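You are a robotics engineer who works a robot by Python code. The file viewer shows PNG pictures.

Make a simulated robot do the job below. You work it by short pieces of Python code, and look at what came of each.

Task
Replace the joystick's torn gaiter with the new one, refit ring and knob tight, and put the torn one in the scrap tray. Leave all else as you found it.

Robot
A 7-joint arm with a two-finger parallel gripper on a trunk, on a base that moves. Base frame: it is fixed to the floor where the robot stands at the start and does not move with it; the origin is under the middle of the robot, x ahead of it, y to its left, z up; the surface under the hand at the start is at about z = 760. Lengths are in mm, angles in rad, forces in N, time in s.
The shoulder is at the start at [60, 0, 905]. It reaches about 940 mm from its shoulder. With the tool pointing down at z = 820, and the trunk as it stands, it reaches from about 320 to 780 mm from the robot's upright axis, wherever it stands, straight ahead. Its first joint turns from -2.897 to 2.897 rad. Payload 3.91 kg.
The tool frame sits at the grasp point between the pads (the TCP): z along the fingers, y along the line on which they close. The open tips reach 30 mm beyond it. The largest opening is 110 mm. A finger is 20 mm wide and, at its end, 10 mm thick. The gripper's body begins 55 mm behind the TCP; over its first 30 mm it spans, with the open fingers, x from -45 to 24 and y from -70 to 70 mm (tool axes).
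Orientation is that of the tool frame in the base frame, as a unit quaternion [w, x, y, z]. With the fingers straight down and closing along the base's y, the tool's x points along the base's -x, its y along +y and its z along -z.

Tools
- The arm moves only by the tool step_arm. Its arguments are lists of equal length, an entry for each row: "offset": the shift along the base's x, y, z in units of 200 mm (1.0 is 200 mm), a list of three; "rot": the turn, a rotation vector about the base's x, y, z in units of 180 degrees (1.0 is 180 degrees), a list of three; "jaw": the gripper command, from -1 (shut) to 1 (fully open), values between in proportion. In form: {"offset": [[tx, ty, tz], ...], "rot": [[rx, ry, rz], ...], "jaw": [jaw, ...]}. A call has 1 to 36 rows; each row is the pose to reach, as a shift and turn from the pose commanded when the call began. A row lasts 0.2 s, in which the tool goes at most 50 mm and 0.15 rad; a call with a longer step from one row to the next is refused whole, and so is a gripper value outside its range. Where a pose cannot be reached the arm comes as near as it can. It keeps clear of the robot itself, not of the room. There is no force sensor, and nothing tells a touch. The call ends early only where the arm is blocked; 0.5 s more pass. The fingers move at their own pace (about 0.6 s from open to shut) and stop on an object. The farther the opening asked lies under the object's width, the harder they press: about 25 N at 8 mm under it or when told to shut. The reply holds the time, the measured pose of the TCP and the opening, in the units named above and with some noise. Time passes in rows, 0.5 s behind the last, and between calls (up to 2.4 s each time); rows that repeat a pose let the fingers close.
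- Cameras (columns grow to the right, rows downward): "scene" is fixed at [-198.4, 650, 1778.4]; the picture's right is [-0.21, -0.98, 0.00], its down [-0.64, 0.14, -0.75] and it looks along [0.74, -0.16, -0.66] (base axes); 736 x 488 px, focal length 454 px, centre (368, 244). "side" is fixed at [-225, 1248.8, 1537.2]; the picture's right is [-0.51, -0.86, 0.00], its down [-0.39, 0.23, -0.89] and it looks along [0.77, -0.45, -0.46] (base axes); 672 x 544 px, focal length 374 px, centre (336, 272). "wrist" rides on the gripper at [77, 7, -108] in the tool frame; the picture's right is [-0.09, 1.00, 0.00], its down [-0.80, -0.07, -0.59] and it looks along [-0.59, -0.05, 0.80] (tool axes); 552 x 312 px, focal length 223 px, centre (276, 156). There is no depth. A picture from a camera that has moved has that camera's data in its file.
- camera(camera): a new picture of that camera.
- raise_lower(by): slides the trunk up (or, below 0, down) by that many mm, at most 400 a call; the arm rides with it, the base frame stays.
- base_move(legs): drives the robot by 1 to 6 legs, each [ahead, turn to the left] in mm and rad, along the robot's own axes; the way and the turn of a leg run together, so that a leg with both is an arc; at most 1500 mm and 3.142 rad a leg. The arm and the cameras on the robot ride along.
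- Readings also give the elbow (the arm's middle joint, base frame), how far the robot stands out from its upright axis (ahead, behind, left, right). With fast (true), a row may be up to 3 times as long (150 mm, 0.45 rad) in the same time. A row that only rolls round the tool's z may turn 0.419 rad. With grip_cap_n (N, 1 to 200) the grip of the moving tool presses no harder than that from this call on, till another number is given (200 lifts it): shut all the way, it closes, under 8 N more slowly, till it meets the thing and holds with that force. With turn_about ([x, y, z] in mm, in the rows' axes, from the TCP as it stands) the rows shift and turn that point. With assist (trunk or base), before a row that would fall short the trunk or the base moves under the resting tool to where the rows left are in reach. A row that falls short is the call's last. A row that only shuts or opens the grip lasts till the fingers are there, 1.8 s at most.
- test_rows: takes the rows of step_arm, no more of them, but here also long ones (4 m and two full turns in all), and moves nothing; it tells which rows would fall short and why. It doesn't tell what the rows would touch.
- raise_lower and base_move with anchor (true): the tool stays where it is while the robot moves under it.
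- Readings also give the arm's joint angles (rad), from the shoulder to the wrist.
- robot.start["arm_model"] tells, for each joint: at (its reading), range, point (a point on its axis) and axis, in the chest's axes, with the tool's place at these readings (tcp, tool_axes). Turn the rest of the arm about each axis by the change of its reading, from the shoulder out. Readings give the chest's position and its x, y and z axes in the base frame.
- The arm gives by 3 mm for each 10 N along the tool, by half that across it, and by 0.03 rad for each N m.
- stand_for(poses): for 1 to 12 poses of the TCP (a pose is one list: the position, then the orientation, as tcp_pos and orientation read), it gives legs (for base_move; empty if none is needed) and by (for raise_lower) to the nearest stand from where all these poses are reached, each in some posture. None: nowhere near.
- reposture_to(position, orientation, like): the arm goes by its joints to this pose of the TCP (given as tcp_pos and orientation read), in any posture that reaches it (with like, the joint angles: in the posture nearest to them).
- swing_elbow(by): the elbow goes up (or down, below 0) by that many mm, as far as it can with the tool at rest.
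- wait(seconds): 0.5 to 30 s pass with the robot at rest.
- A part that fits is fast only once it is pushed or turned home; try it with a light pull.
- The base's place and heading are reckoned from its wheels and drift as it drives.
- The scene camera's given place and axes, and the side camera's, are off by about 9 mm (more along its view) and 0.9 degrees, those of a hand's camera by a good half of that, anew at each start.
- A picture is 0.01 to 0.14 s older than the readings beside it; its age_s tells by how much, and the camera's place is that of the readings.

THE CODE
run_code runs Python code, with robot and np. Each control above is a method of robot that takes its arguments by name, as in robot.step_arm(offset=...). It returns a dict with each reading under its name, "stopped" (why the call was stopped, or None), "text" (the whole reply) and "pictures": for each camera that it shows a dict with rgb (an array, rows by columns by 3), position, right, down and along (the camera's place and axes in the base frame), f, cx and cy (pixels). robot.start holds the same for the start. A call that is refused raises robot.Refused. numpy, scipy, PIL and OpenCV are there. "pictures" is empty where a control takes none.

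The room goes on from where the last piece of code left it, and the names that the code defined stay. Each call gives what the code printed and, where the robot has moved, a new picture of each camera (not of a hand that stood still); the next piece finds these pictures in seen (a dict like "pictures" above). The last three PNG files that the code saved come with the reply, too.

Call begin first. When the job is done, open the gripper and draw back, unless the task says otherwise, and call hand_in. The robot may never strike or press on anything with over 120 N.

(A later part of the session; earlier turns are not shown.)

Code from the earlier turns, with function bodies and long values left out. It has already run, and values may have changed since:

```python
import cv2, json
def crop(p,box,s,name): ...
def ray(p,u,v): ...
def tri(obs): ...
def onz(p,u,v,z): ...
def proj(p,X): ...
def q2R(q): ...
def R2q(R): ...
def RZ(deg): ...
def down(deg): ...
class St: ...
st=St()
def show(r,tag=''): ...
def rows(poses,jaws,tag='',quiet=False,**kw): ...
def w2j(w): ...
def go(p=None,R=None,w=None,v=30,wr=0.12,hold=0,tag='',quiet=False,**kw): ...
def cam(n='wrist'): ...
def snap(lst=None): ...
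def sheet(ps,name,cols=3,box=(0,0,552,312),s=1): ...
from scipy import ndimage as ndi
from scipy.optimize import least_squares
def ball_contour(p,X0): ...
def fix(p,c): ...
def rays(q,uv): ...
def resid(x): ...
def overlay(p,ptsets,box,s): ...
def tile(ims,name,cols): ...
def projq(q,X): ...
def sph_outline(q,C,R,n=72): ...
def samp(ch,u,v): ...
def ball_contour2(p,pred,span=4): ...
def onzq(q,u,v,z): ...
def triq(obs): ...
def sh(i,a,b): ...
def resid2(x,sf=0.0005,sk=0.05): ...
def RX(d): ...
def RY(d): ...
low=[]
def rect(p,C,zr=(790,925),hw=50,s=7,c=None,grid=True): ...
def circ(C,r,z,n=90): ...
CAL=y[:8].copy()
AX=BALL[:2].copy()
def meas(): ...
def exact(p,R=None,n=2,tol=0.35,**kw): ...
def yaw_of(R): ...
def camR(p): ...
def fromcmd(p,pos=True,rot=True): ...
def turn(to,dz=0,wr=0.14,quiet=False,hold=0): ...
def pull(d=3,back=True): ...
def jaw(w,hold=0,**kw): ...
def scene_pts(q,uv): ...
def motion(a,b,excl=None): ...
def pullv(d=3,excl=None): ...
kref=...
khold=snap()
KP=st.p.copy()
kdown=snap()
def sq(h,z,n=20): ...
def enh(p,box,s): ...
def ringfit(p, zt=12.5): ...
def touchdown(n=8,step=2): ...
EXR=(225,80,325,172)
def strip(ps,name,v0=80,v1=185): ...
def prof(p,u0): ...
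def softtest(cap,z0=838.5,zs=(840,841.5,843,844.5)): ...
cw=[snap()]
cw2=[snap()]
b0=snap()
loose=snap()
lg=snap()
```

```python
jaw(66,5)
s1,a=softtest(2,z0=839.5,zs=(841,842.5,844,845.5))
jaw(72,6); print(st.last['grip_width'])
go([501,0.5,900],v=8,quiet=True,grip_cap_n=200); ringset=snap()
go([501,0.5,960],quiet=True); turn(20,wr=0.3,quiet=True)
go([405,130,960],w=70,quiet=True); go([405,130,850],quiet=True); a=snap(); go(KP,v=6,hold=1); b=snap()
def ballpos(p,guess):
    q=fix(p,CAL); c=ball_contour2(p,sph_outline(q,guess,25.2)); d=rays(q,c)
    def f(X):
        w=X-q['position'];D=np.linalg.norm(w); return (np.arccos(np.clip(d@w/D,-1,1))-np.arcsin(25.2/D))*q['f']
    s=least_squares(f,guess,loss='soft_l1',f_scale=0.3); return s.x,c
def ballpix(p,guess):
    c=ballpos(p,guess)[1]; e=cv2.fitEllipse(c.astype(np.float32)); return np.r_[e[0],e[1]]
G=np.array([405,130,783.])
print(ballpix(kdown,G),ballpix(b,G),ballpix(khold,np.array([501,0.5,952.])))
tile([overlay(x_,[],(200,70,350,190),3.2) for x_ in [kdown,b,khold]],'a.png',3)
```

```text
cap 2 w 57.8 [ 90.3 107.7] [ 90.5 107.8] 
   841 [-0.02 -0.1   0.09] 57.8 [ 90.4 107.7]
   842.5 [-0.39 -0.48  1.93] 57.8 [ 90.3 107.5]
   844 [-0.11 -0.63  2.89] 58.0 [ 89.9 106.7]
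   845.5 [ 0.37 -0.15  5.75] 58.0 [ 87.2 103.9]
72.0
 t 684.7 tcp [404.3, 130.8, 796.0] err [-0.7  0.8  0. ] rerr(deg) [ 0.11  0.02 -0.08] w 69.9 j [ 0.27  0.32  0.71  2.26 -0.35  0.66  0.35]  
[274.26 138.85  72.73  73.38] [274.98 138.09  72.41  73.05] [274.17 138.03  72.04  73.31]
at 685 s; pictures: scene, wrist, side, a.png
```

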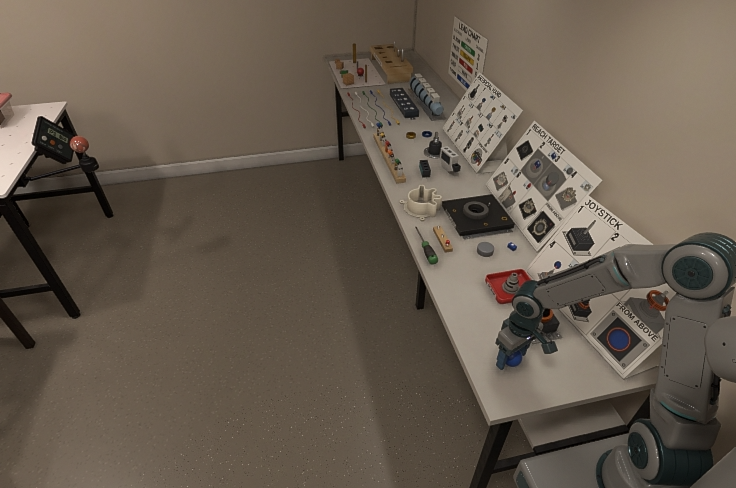

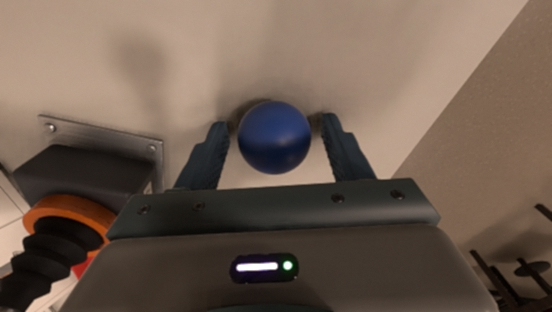

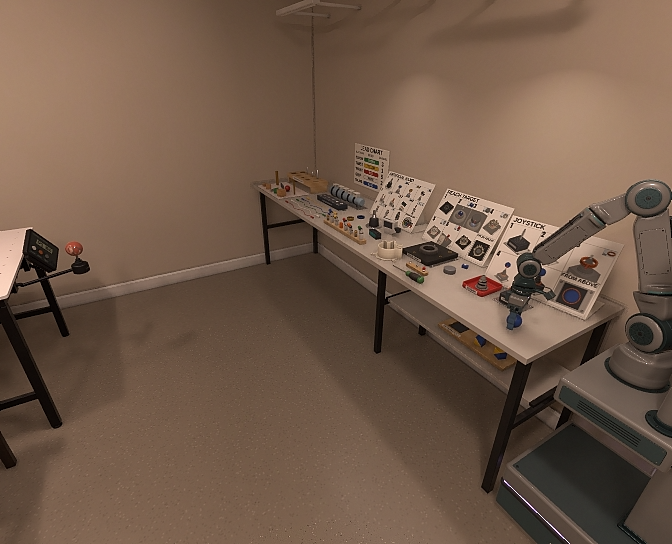

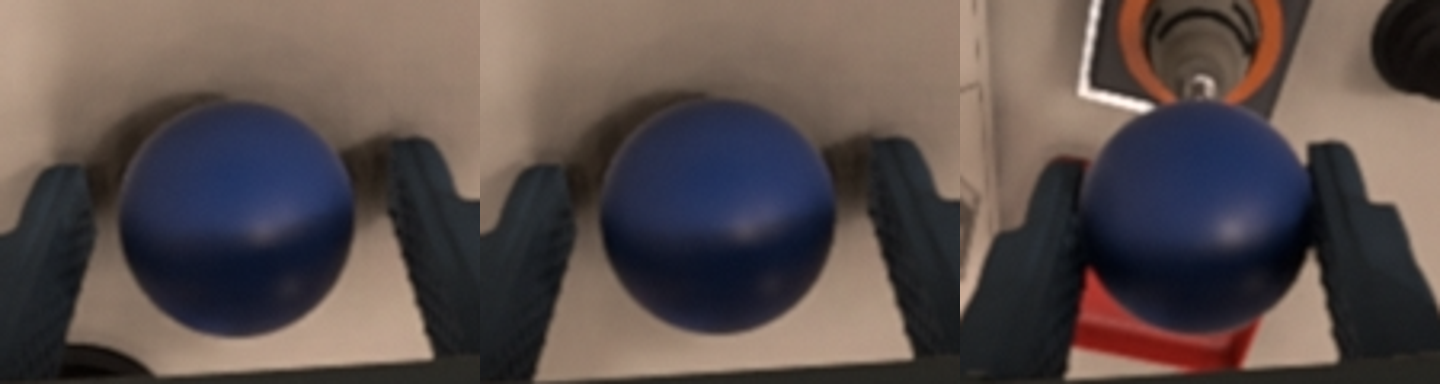

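```python
jaw(56,1); jaw(0,2); show(st.last)
go([405,130,815],v=5,quiet=True); go([405,130,965],quiet=True); go([501,0.5,965],v=20,quiet=True,hold=1); a=snap()
print(ballpix(a,np.array([501,0.5,952.])),motion(khold,a,(225,60,325,172)))
EXK=(225,70,325,172)
go([501,0.5,940],v=6,quiet=True)
for k in (5,4,3,2,1,0):
    z=917.6+3*k
    r=go([501,0.5,z],v=1.5,quiet=True,hold=1); a=snap(); m=motion(kref[k],a,EXK); print(z,r['tcp_pos'],m,r['grip_width'],ballpix(a,np.array([501,0.5,z-13])))
    if m[0][2]>2.2: break
```

```text
t 687.0 tcp [404.1, 130.5, 796.2] err [-0.9  0.5  0.2] rerr(deg) [ 0.11  0.02 -0.08] w 49.7 j [ 0.27  0.32  0.71  2.26 -0.35  0.66  0.34]  
[273.78 137.91  72.44  73.48] (array([0.05, 0.79, 1.36]), array([ 0.22, -0.08,  0.16]), 157, 0.06)
932.6 [499.8, 0.5, 932.1] (array([-0.5 , -0.45,  0.48]), array([ 0.22, -0.01,  0.16]), 191, 0.1) 49.7 [274.06 138.11  65.31  74.19]
929.6 [500.6, 0.0, 928.4] (array([-1.51,  0.05,  0.19]), array([ 0.18, -0.05,  0.18]), 192, 0.14) 49.7 [273.69 135.03  65.2   71.49]
926.6 [500.1, -0.3, 927.3] (array([-1.2 ,  0.19,  0.48]), array([ 0.16, -0.06,  0.13]), 181, 0.11) 49.7 [273.49 136.53  68.95  72.59]
923.6 [500.6, -0.5, 921.9] (array([-0.17, -0.03,  0.59]), array([ 0.21, -0.13,  0.23]), 190, 0.14) 49.7 [274.15 137.84  72.64  73.96]
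920.6 [499.4, -1.3, 919.9] (array([ 0.03, -0.07,  1.08]), array([ 0.14, -0.08,  0.18]), 197, 0.11) 49.7 [274.42 137.74  71.96  74.04]
917.6 [500.5, 0.4, 917.2] (array([-0.18, -0.23,  0.26]), array([ 0.23, -0.28,  0.2 ]), 192, 0.14) 49.7 [274.03 137.59  71.79  74.52]
at 702 s; pictures: scene, wrist, side
```

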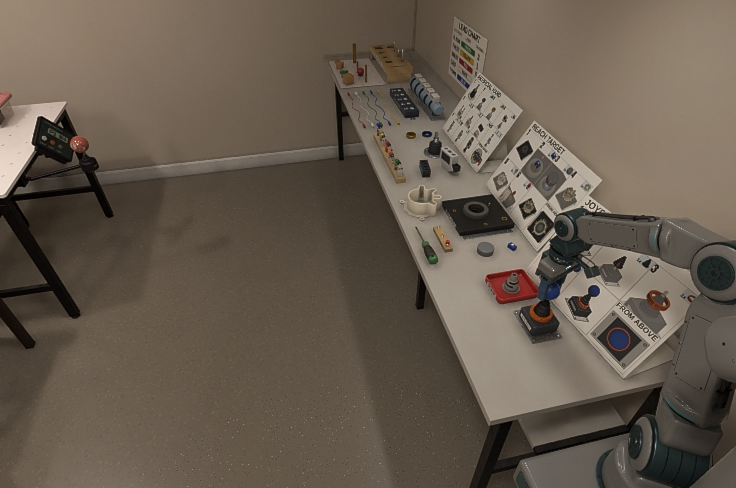

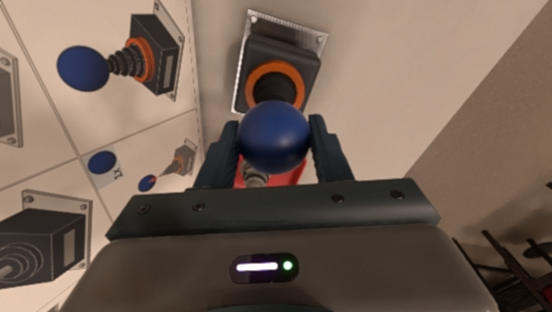

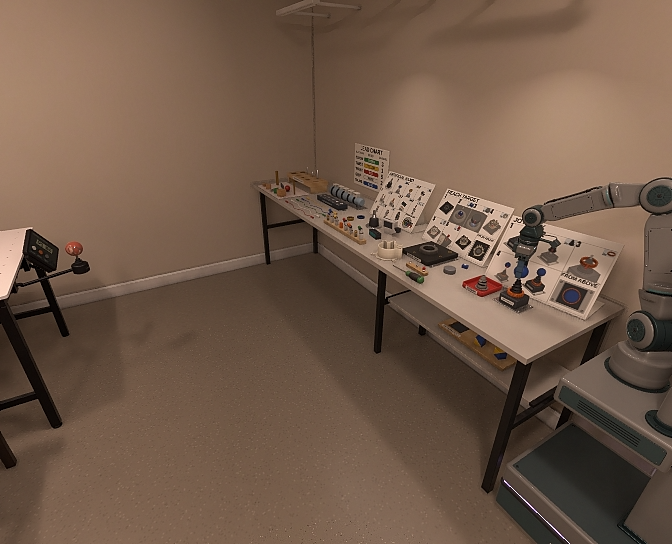

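```python
for z in (916,914.5,913):
    r=go([501,0.5,z],v=1.5,quiet=True,hold=1); a=snap(); m=motion(kref[0],a,EXK); print(z,r['tcp_pos'],m,r['grip_width'])
tin=0
for t in (-20,-65,-110,-150):
    d=t-st.yaw; turn(t,dz=d/360*1.25,wr=0.1); tin-=d
go(st.p+[0,0,1.5],quiet=True)
print('free?',pullv(3,EXK),tin)
```

```text
916 [501.6, -0.3, 914.6] (array([ 0.2 , -0.55, -0.93]), array([ 0.35, -0.15,  0.17]), 192, 0.14) 49.7
914.5 [501.2, 0.2, 913.9] (array([ 0.14,  0.01, -2.89]), array([ 0.35, -0.28,  0.25]), 191, 0.17) 49.8
913 [501.2, 0.2, 913.9] (array([ 0.14,  0.02, -2.91]), array([ 0.35, -0.34,  0.26]), 191, 0.18) 49.7
yaw -20 cmdz 912.9 tcp [501.1, -0.1, 913.7] dz 0.8 rerr [ 0.05 -0.36 -0.04] w 49.7 j7 0.487
yaw -65 cmdz 912.7 tcp [500.9, 0.7, 913.7] dz 1.0 rerr [-0.12 -0.19  0.32] w 49.7 j7 1.23
yaw -110 cmdz 912.5 tcp [500.5, 0.7, 913.5] dz 1.0 rerr [-0.19 -0.13 -0.04] w 49.7 j7 2.004
yaw -150 cmdz 912.4 tcp [499.9, 0.6, 912.7] dz 0.3 rerr [-0.14  0.08 -0.09] w 49.7 j7 2.674
   pull 3 vision [ 0.03 -0.05  0.05] [ 0.02  0.03 -0.  ] (123, 0.03) read 0.0 w 49.7
free? False 170.0
at 714 s; pictures: scene, wrist, side
```

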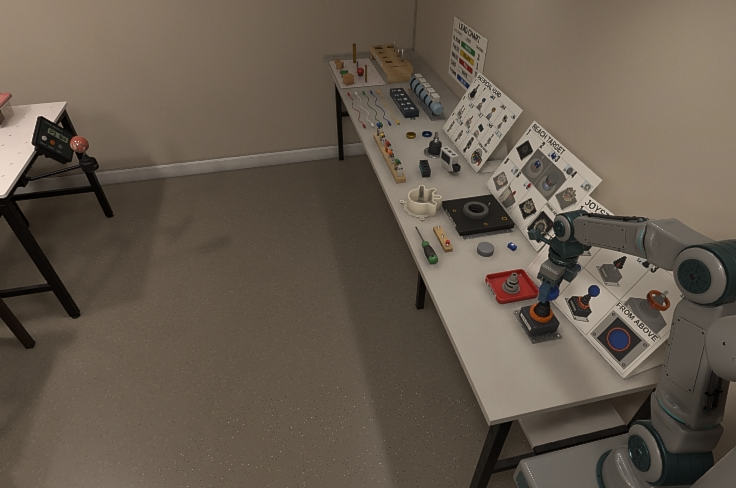

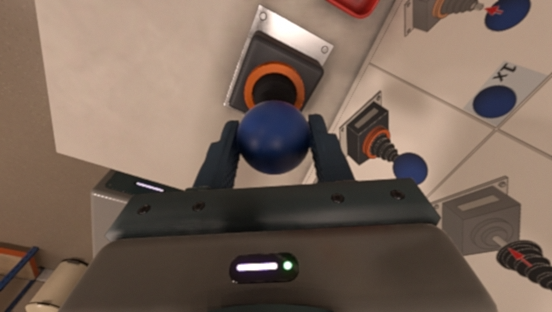

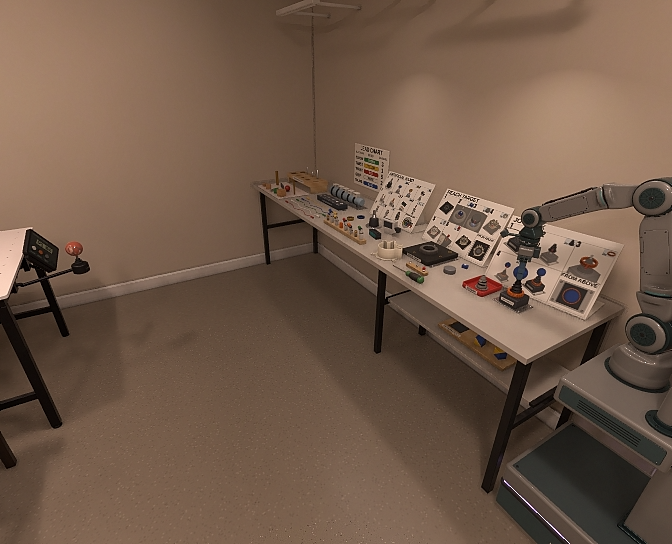

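```python
def twist(r): return np.degrees((q2R(r['orientation'])*st.R.inv()).as_rotvec())[2]
def regrip(y=120):
    jaw(66,1); turn(y,wr=0.35,hold=1,quiet=True); jaw(55,0); jaw(0,1); print('regrip w',st.last['grip_width'],'twist0 %.2f'%twist(st.last),'elbow',st.last['elbow'])
stop=False
for s_ in range(4):
    regrip(); o=[]
    for t in range(90,-151,-30):
        d=t-st.yaw; r=turn(t,dz=d/360*1.25,wr=0.11,quiet=True); tin-=d; o.append((int(tin),round(twist(r),2)))
        if twist(r)>0.75 or r['stopped']: stop=True; break
    print(o,st.p[2],r['tcp_pos'],r['grip_width'])
    if stop: break
```

```text
regrip w 49.7 twist0 0.16 elbow [188.4, -91.9, 1251.9]
[(200, np.float64(0.0)), (230, np.float64(0.0)), (260, np.float64(-0.09)), (290, np.float64(-0.23)), (320, np.float64(-0.13)), (350, np.float64(-0.1)), (380, np.float64(-0.0)), (410, np.float64(0.16)), (440, np.float64(-0.09))] 912.9722222222225 [500.8, 0.9, 912.7] 49.7
regrip w 49.9 twist0 -0.16 elbow [189.1, -90.1, 1253.1]
[(470, np.float64(-0.32)), (500, np.float64(0.16)), (530, np.float64(0.02)), (560, np.float64(-0.23)), (590, np.float64(-0.13)), (620, np.float64(-0.1)), (650, np.float64(-0.16)), (680, np.float64(-0.25)), (710, np.float64(-0.2))] 912.0347222222229 [501.0, 0.2, 911.5] 49.4
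regrip w 49.4 twist0 -0.00 elbow [187.2, -89.4, 1256.1]
[(740, np.float64(0.32)), (770, np.float64(0.0)), (800, np.float64(0.27)), (830, np.float64(0.11)), (860, np.float64(-0.13)), (890, np.float64(-0.1)), (920, np.float64(-0.16)), (950, np.float64(0.1)), (980, np.float64(-0.2))] 911.0972222222232 [500.6, 0.4, 909.5] 49.5
regrip w 49.6 twist0 0.16 elbow [188.9, -87.2, 1253.3]
[(1010, np.float64(0.16)), (1040, np.float64(0.41)), (1070, np.float64(0.38)), (1100, np.float64(0.0)), (1130, np.float64(-0.02)), (1160, np.float64(-0.0)), (1190, np.float64(0.16)), (1220, np.float64(0.26)), (1250, np.float64(0.02))] 910.1597222222235 [502.0, 0.7, 909.9] 49.6
at 786 s; pictures: scene, wrist, side
```

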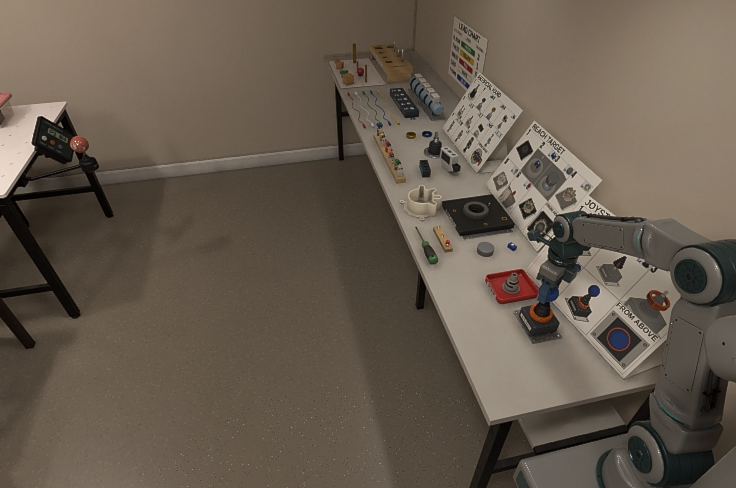

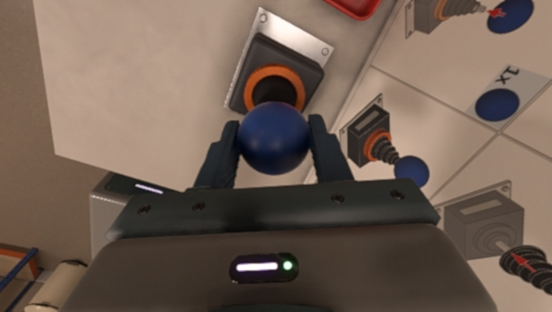

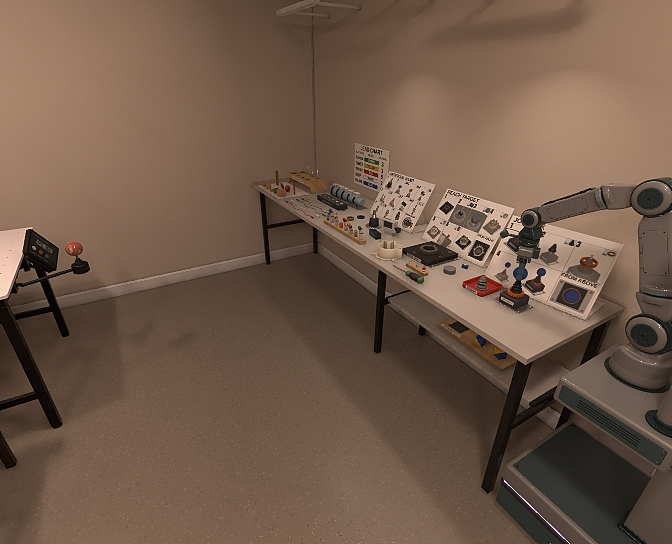

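```python
regrip(); o=[]
for t in [90,60,30,10,-5]+list(range(-10,-151,-4)):
    d=t-st.yaw; r=turn(t,dz=d/360*1.25,wr=0.11 if t>0 else 0.04,quiet=True); tin-=d; o.append((int(tin),float(round(twist(r),2)),r['grip_width']))
    if twist(r)>0.8 or r['stopped']: break
print(o,st.yaw,st.p[2],r['tcp_pos'])
```

```text
regrip w 49.3 twist0 -0.10 elbow [188.6, -88.7, 1254.8]
[(1280, 0.16, 49.3), (1310, 0.0, 49.3), (1340, -0.09, 49.3), (1360, -0.24, 49.3), (1375, 0.3, 49.3), (1380, 0.24, 49.3), (1384, -0.01, 49.3), (1388, -0.06, 49.3), (1392, 0.21, 49.3), (1396, -0.02, 49.3), (1400, 0.34, 49.3), (1404, 0.17, 49.3), (1408, -0.07, 49.3), (1412, -0.09, 49.3), (1416, -0.05, 49.3), (1420, 0.1, 49.3), (1424, 0.1, 49.3), (1428, 0.2, 49.3), (1432, 0.51, 49.3), (1436, 0.5, 49.3), (1440, 1.44, 49.3)] -70.0 909.500000000001 [500.9, -0.2, 909.7]
at 810 s; pictures: scene, wrist, side
```

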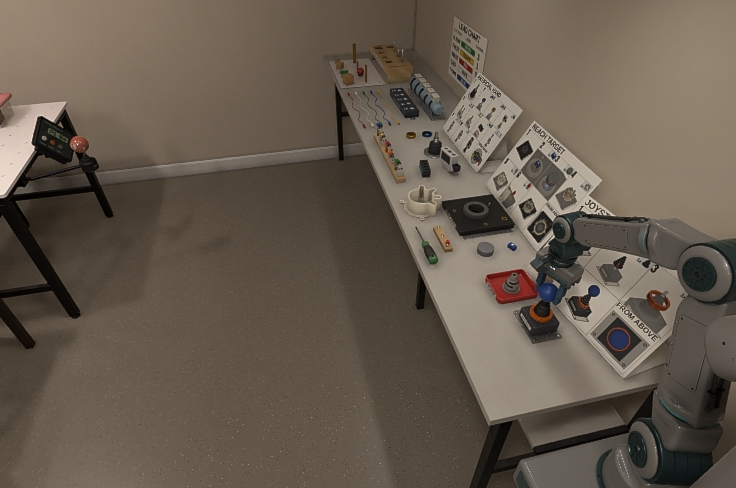

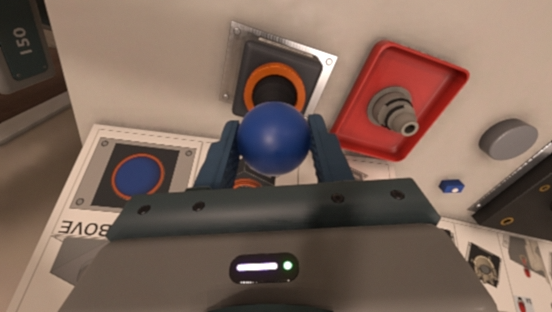

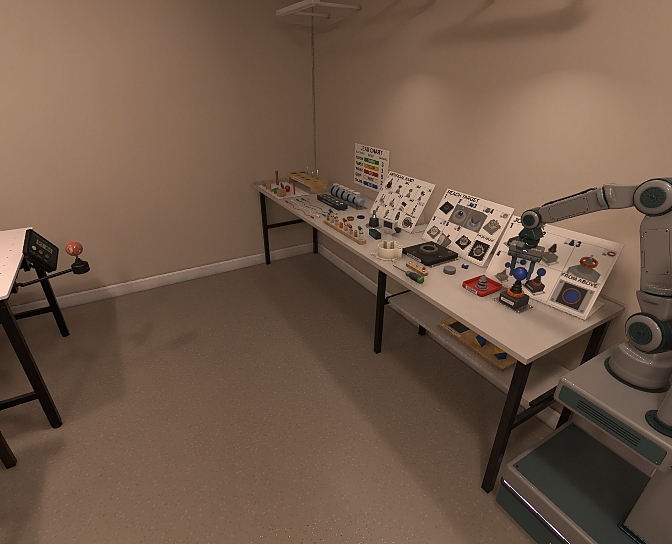

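```python
a=snap(); print(twist(robot.wait(seconds=0.5)))
for t in (-71,-72):
    r=turn(t,wr=0.02,hold=1); b=cam(); print(motion(a,b,EXK))
jaw(58,2); jaw(80,1)
go([501,0.5,965],v=12,quiet=True); jaw(110); turn(-90,wr=0.3,quiet=True)
go([501,90,1000],RX(-60)*down(-90),quiet=True)
go([501,65,895],v=20)
p=snap(low)
tile([rect(x_,AX,zr=(790,928),hw=45,s=7) for x_ in (low[0],p)],'a.png',2)
for p in (low[0],low[1],low[2],low[-2],low[-1]):
    ch=p['rgb'].astype(float); m=(ch[...,0]-ch[...,2]>70)[:70,220:330]; u0=220+np.nonzero(m)[1].mean()
    t,pr=prof(p,u0); g=ndi.gaussian_filter1d(pr[:,0]-pr[:,2],5,order=1); 
    gl=ndi.gaussian_filter1d(pr.sum(1),5); k=(t>12)&(t<27); h=t[k][np.argmax(gl[k])]
    print('u0 %.1f ring bottom %.2f inner top %.2f (from housing highlight %.2f)'%(u0,t[np.argmax(g)]-h,t[np.argmin(g)]-h,h))
```

```text
1.4434663715314597
yaw -71 cmdz 909.5 tcp [500.7, 0.2, 909.7] dz 0.2 rerr [-0.19  0.13  1.46] w 49.5 j7 1.304
(array([-0.36,  0.35,  0.12]), array([ 0.01, -0.04, -0.92]), 133, 0.18)
yaw -72 cmdz 909.5 tcp [499.7, 0.6, 908.3] dz -1.2 rerr [-0.03  0.16  1.54] w 49.6 j7 1.321
(array([-0.7 ,  0.63,  0.31]), array([-0.02, -0.11, -1.86]), 133, 0.27)
 t 821.6 tcp [499.7, 64.0, 895.4] err [-1.3 -1.   0.4] rerr(deg) [ 0.13 -0.08 -0.14] w 109.8 j [-0.25  0.55  0.33  1.81 -0.96  1.63  2.55]  
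u0 272.2 ring bottom 9.40 inner top 30.00 (from housing highlight 20.50)
u0 271.9 ring bottom 9.10 inner top 29.70 (from housing highlight 21.50)
u0 269.1 ring bottom 9.20 inner top 29.60 (from housing highlight 23.60)
u0 269.9 ring bottom 9.00 inner top 30.20 (from housing highlight 21.50)
u0 272.0 ring bottom 9.30 inner top 30.40 (from housing highlight 20.50)
at 822 s; pictures: scene, wrist, side, a.png
```

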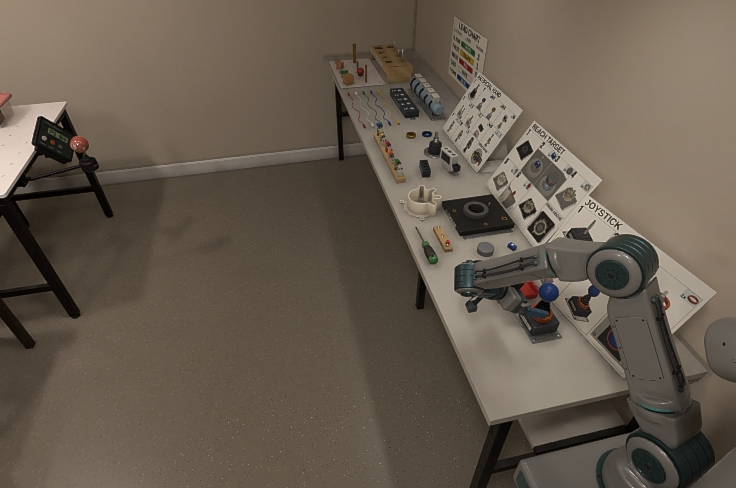

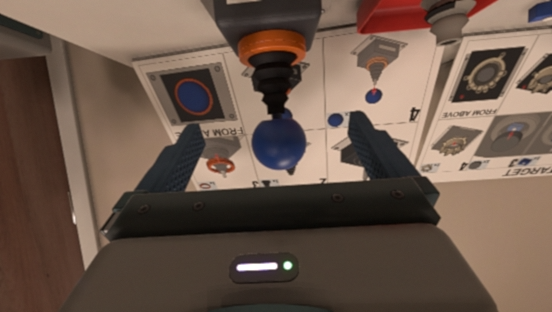

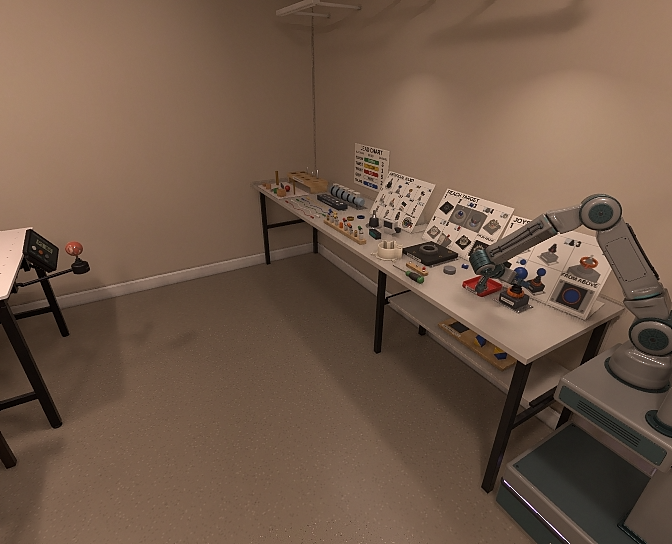

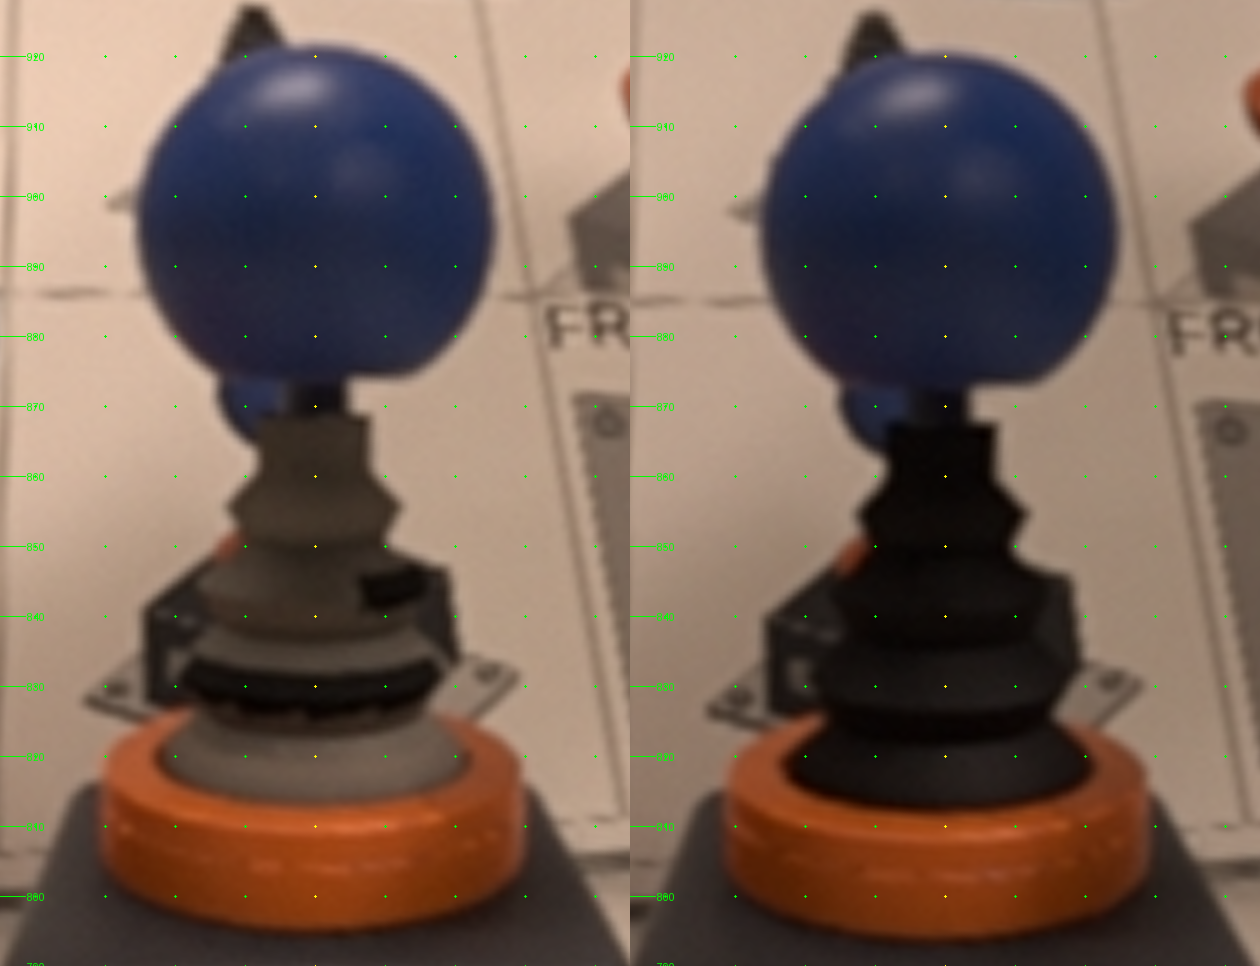

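```python
go([501.5,66,859],w=76,v=10,quiet=True); go([501.5,38,842.5],v=5,quiet=True,hold=1); a=snap()
go([501.5,21,832.7],v=3,hold=1); b=snap()
tile([overlay(x_,[],(190,50,360,200),4) for x_ in [a,b]],'a.png',2)
```

```text
t 827.2 tcp [501.8, 20.7, 832.2] err [ 0.3 -0.3 -0.5] rerr(deg) [ 0.09 -0.12 -0.21] w 75.8 j [-0.2   0.62  0.29  1.91 -1.04  1.49  2.64]
at 828 s; pictures: scene, wrist, side, a.png
```

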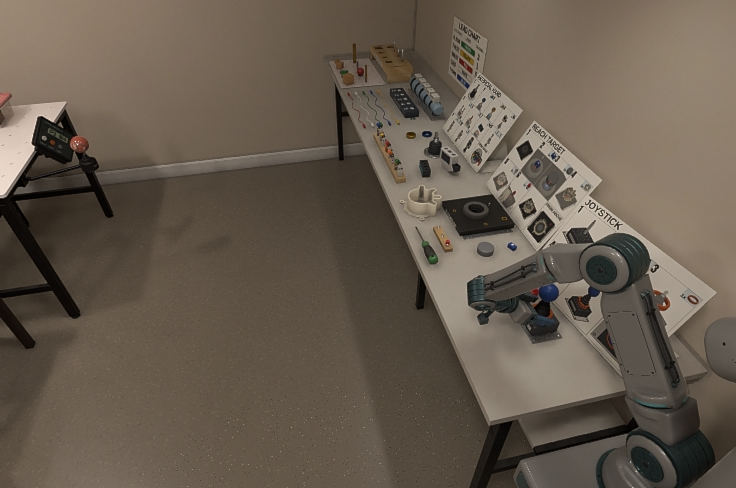

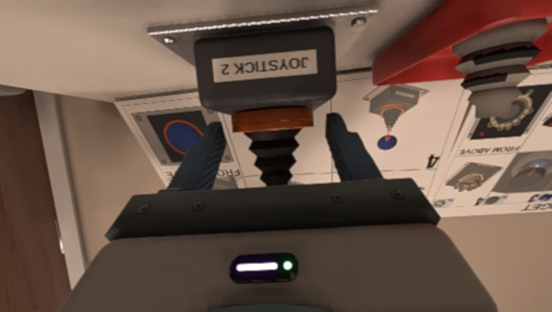

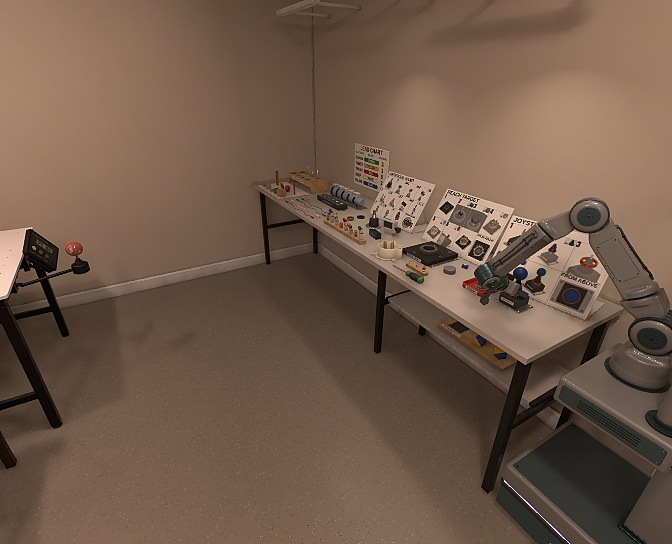

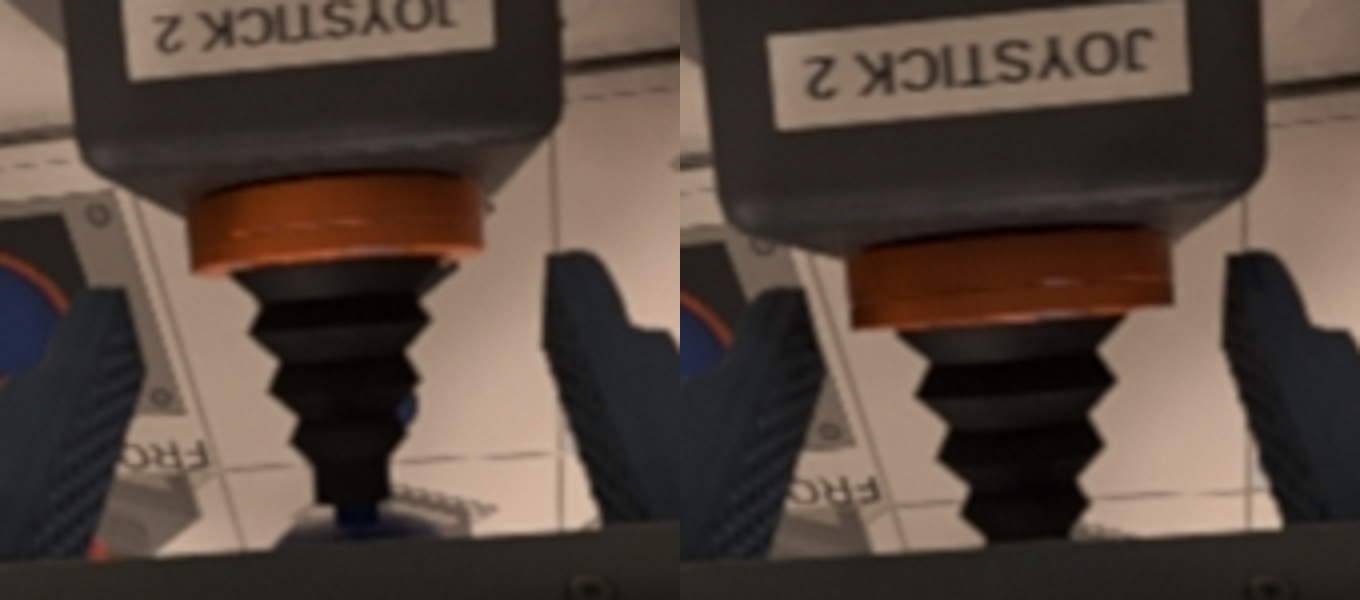

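```python
go([500.5,21,832.2],v=1,quiet=True,hold=1); jaw(65,1); c0=snap()
jaw(0,8,grip_cap_n=2); c1=snap(); print(st.last['grip_width'])
go([500.5,21,836.7],v=0.75,hold=1); c2=snap(); print(st.last['grip_width'])
jaw(76,8); c3=snap(); print(st.last['grip_width'])
tile([overlay(x_,[],(215,85,335,160),6) for x_ in [c0,c1,c2,c3]],'a.png',2)
```

```text
59.4
 t 834.2 tcp [500.7, 20.6, 835.5] err [ 0.2 -0.4 -1.2] rerr(deg) [ 0.2  -0.21  0.12] w 59.6 j [-0.2   0.61  0.29  1.92 -1.03  1.49  2.64]  
59.6
76.6
at 837 s; pictures: scene, wrist, side, a.png
```

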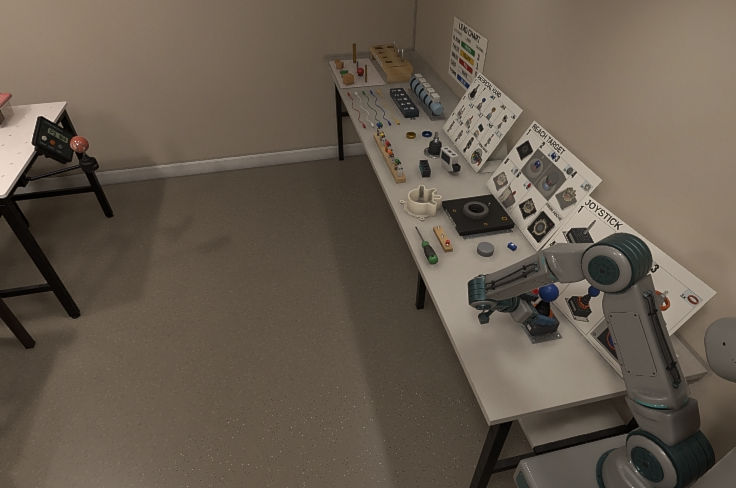

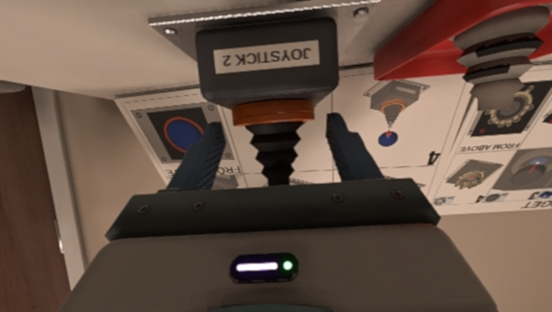

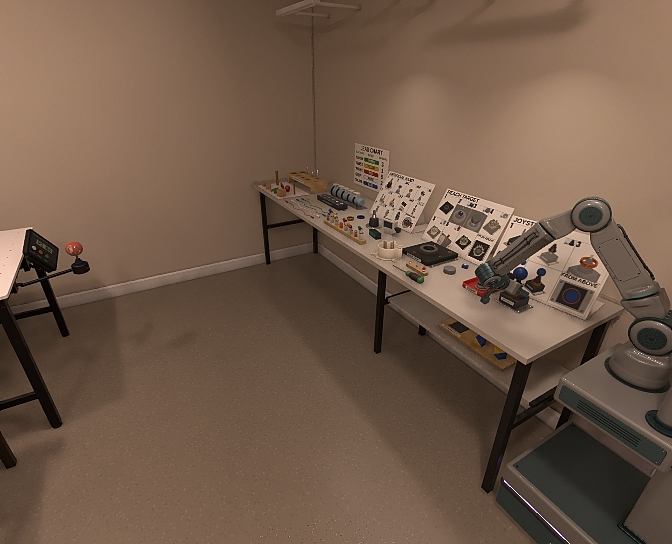

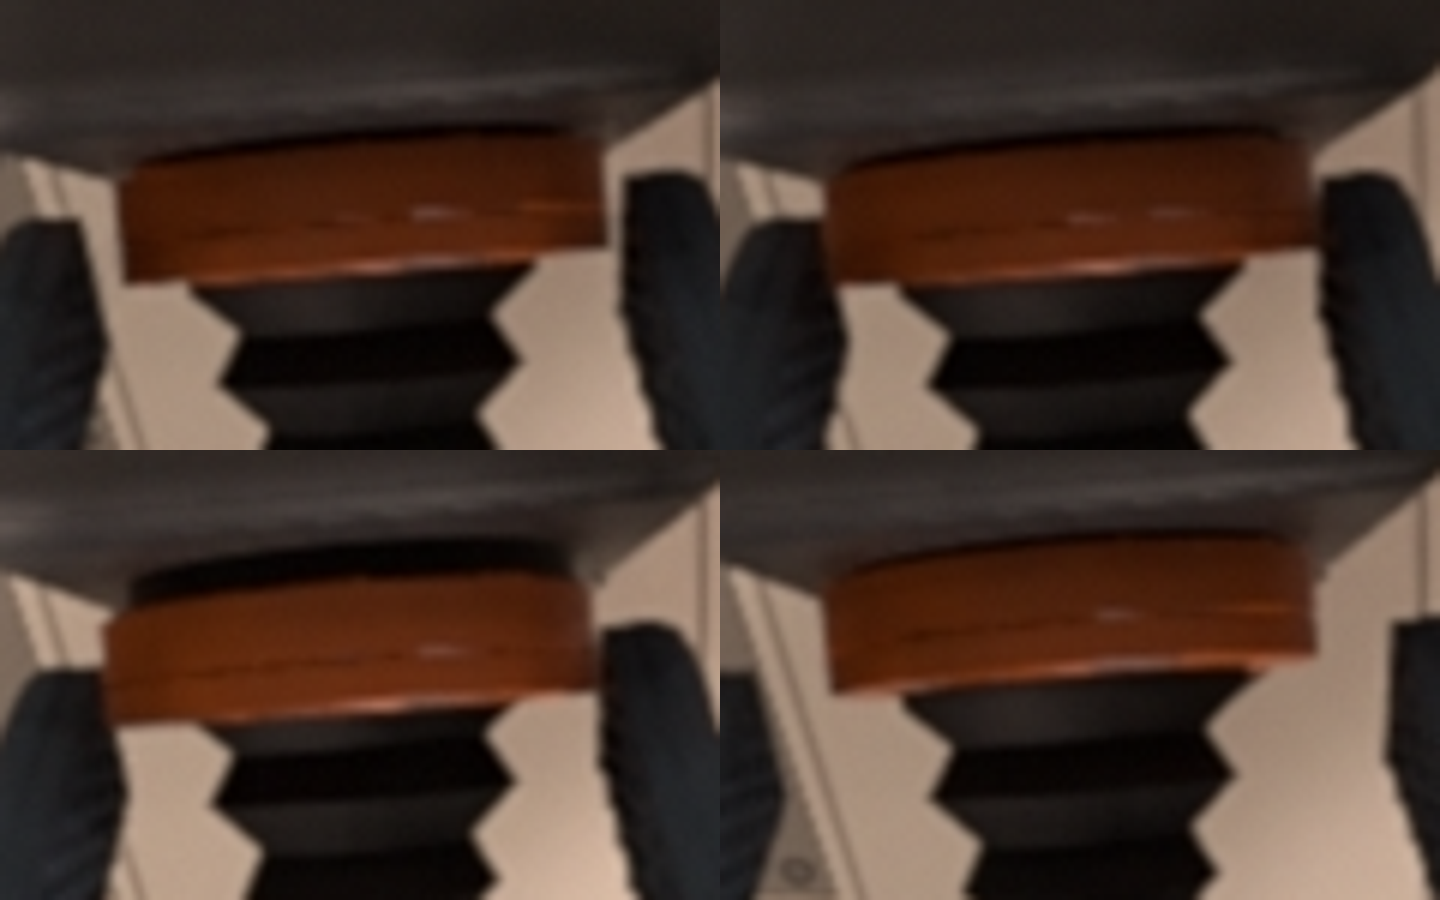

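```python
go([500.5,21,832.2],v=1,quiet=True,hold=1); c4=snap(); 
def edge_v(p,u0,u1,v0,v1,sign,chf):
    ch=chf(p['rgb'].astype(float)); t=np.arange(v0,v1,0.05); o=[]
    for u in np.arange(u0,u1+0.01,0.5):
        pr=samp(ch,np.full_like(t,u),t); g=ndi.gaussian_filter1d(pr,8,order=1,mode='nearest')*sign; i=np.argmax(g); w=np.clip(g[max(0,i-30):i+31],0,None); o.append(t[max(0,i-30):i+31]@w/w.sum())
    return np.mean(o)
def track(a,b,box):
    ga=cv2.cvtColor(a['rgb'],cv2.COLOR_RGB2GRAY).astype(float); gb=cv2.cvtColor(b['rgb'],cv2.COLOR_RGB2GRAY).astype(float)
    U,V=np.meshgrid(np.arange(box[0],box[2])+0.5,np.arange(box[1],box[3])+0.5); U,V=U.ravel(),V.ravel(); A=samp(ndi.gaussian_filter(ga,0.6),U,V); gb=ndi.gaussian_filter(gb,0.6)
    best=min(((np.std(samp(gb,U+du,V+dv)-A),du,dv) for du in np.arange(-6,6.1,1) for dv in np.arange(-9,9.1,1)))
    s=least_squares(lambda z:ndi.map_coordinates(gb,[V+z[1]-0.5,U+z[0]-0.5],order=3)*z[2]+z[3]-A,[best[1],best[2],1,0],diff_step=None); return s.x[:2]
def ringrel(a,b):
    g=(track(a,b,(246,139,262,158))+track(a,b,(290,134,306,154)))/2
    rL=track(a,b,(232,127,244,136)); rR=track(a,b,(307,121,318,130))
    return g,rL-g,rR-g
for nm,x_ in dict(b=b,c1=c1,c2=c2,c3=c3,c4=c4).items(): print(nm,ringrel(c0,x_))
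tile([overlay(x_,[],(215,85,335,160),6) for x_ in [b,c0,c3,c4]],'a.png',2)
```

```text
b (array([-2.68, -0.02]), array([-0.11, -0.06]), array([-0.67,  0.  ]))
c1 (array([-1.79,  0.23]), array([ 4.01, -0.13]), array([-2.01,  0.09]))
c2 (array([-1.09, -4.91]), array([3.98, 3.43]), array([-2.71,  3.72]))
c3 (array([-1.19, -6.  ]), array([-1.08, -0.75]), array([-1.16, -1.29]))
c4 (array([-0.71,  1.11]), array([-1.09, -0.55]), array([-1.34, -0.59]))
at 839 s; pictures: scene, wrist, side, a.png
```

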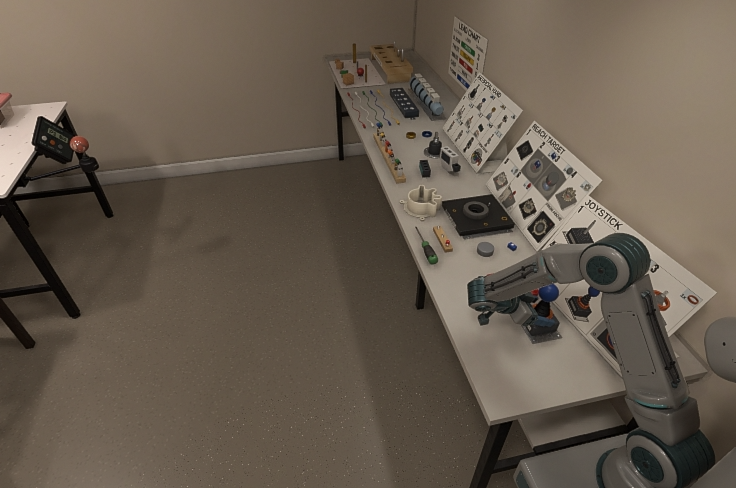

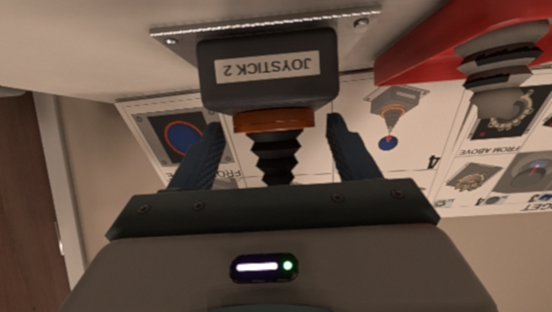

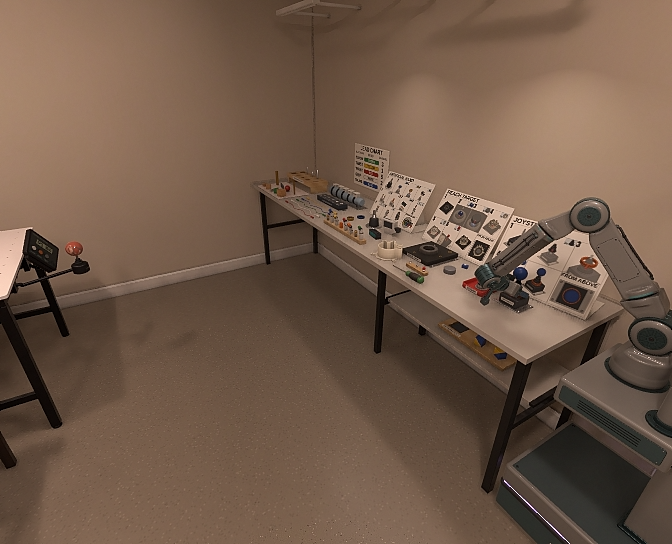

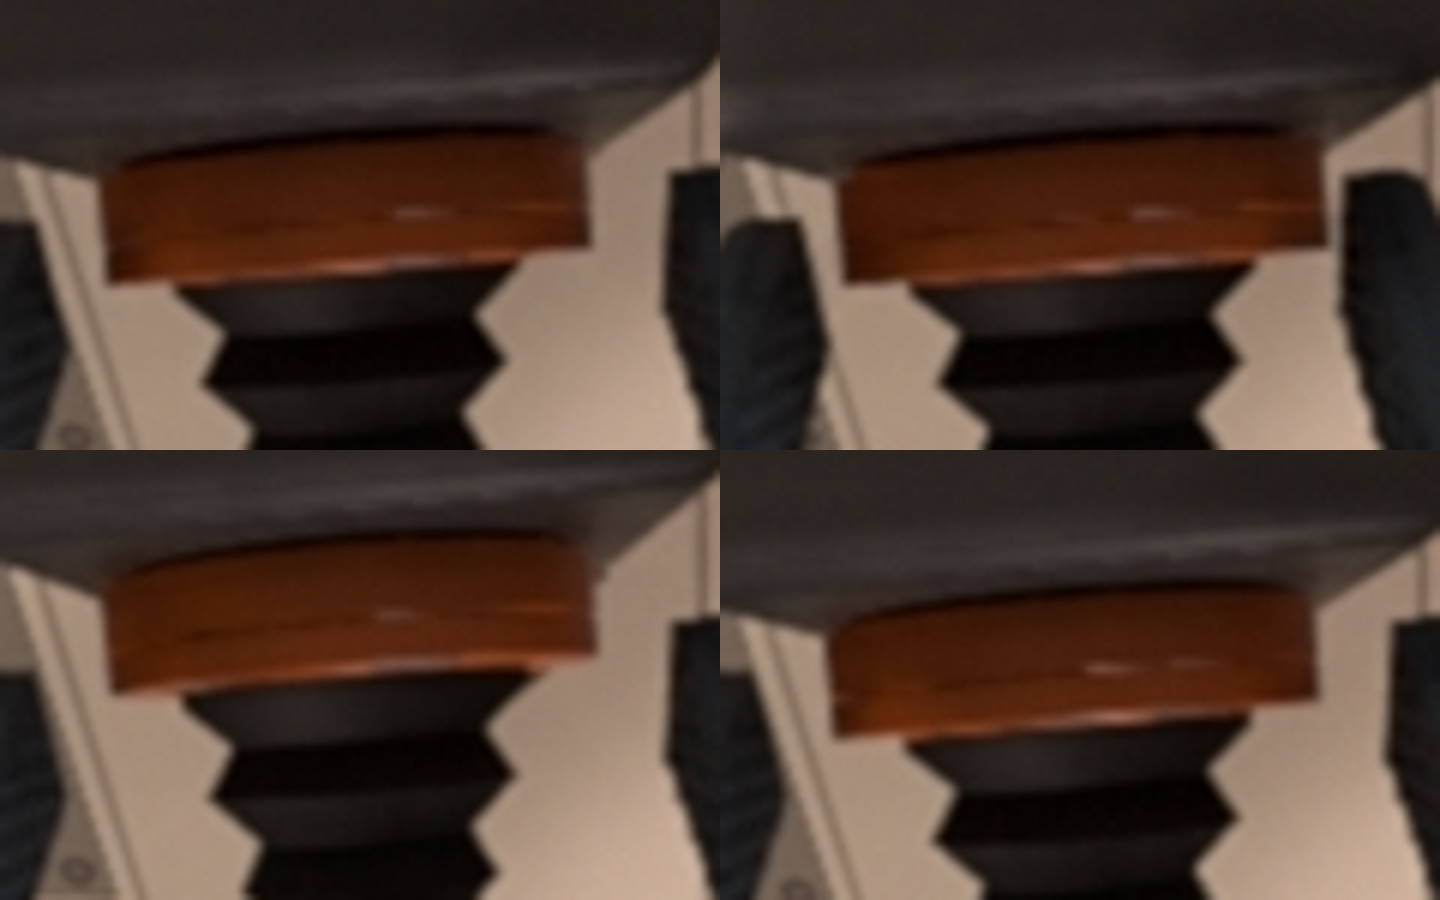

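```python
LATCH_REF=b; LOOSE_REF=c4
go([501.5,38,842.5],v=5,quiet=True); go([501.5,66,859],v=10,quiet=True,grip_cap_n=200); go([501,70,900],w=110,quiet=True)
go([501,90,1000],quiet=True); go([501,0.5,965],down(-150),quiet=True); st.yaw=-150.
go([501,0.5,935],w=70,quiet=True); go([501,0.5,909.5],v=8,hold=1)
tout=0; free=False
for s_ in range(5):
    jaw(55,0); jaw(0,1)
    r=turn(-140,wr=0.06,quiet=True); r=turn(120,dz=270/360*1.25,quiet=False); tout+=270
    jaw(66,1); turn(-150,wr=0.35,hold=1,quiet=True)
print(tout,st.p)
```

```text
 t 849.0 tcp [500.2, -0.2, 909.3] err [-0.8 -0.7 -0.2] rerr(deg) [ 0.  -0.  -0.2] w 70.2 j [ 0.17  0.23  0.2   1.9  -0.05  1.02  2.67]  
yaw 120 cmdz 910.4 tcp [500.3, 0.0, 910.1] dz -0.3 rerr [ 0.21  0.14 -0.  ] w 49.4 j7 -1.742
yaw 120 cmdz 911.4 tcp [500.4, 0.9, 911.0] dz -0.4 rerr [ 0.26 -0.02 -0.  ] w 49.4 j7 -1.759
yaw 120 cmdz 912.3 tcp [500.0, 0.2, 911.9] dz -0.4 rerr [ 0.04 -0.16  0.1 ] w 49.3 j7 -1.772
yaw 120 cmdz 913.2 tcp [500.7, 0.1, 912.6] dz -0.6 rerr [ 0.2  -0.11 -0.1 ] w 49.4 j7 -1.777
yaw 120 cmdz 914.2 tcp [501.3, 1.0, 913.8] dz -0.4 rerr [0.11 0.2  0.25] w 49.3 j7 -1.78
1350 [501.     0.5  914.19]
at 920 s; pictures: scene, wrist, side
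```

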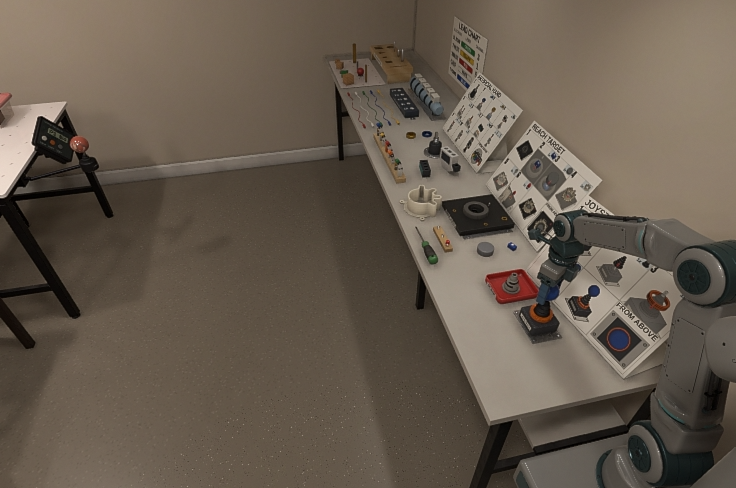

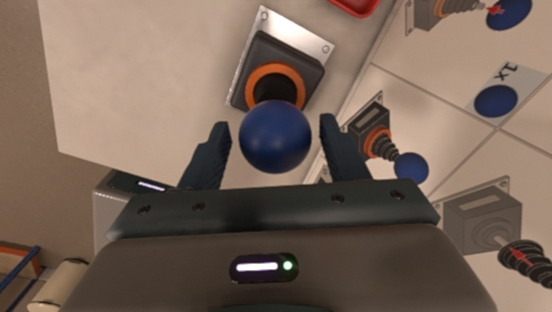

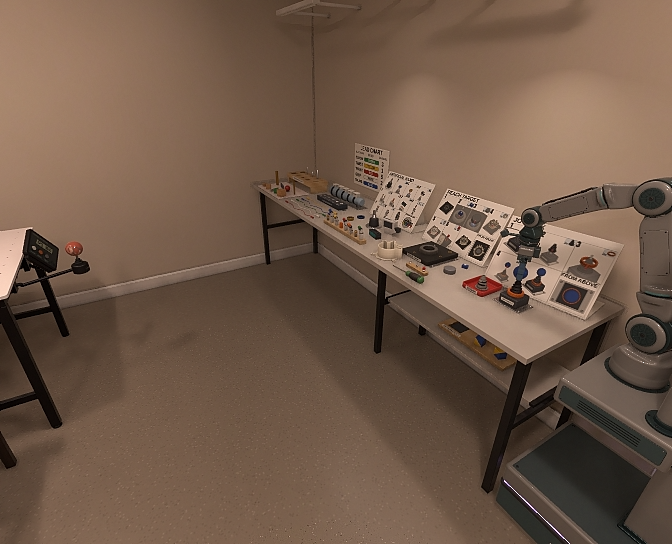

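```python
jaw(55,0); jaw(0,1); turn(20,dz=0.4)
free=pullv(3,EXK)
if not free: free=pullv(4,EXK)
if free:
    go([501,0.5,933],v=1.5,hold=1); kref2=snap(); print(motion(kref[5],kref2,EXK))
    go([501,0.5,965],v=10,quiet=True); khold2=snap(); print(ballpix(khold2,np.array([501,0.5,952.])))
    go([405,130,965],quiet=True); go([405,130,830],quiet=True); go([405,130,803],v=8,hold=1)
    touchdown()
```

```text
yaw 20 cmdz 914.6 tcp [500.9, 0.5, 914.8] dz 0.2 rerr [ 0.02 -0.11  0.28] w 49.1 j7 -0.176
   pull 3 vision [-0.16 -0.82  2.37] [ 0.06 -0.09  0.02] (178, 0.13) read 2.4 w 49.1
 t 931.2 tcp [500.6, 0.2, 933.5] err [-0.4 -0.3  0.5] rerr(deg) [ 0.02 -0.11  0.15] w 49.1 j [ 0.56  0.25  0.66  1.85 -0.17  1.09 -0.19]  
(array([0.74, 0.02, 2.15]), array([ 0.19, -0.14,  0.31]), 193, 0.11)
[272.07 137.18  69.05  75.48]
 t 937.5 tcp [403.6, 129.4, 801.3] err [-1.4 -0.6 -1.7] rerr(deg) [0.   0.   0.15] w 49.1 j [ 0.28  0.31  0.72  2.26 -0.33  0.67  0.33]  
801.0 [404.5, 129.3, 801.7] 0.7 49.1
799.0 [403.9, 129.0, 798.4] -0.6 49.1
797.0 [403.4, 129.0, 797.2] 0.2 49.1
795.0 [403.4, 129.0, 797.2] 2.2 49.1
at 940 s; pictures: scene, wrist, side
```

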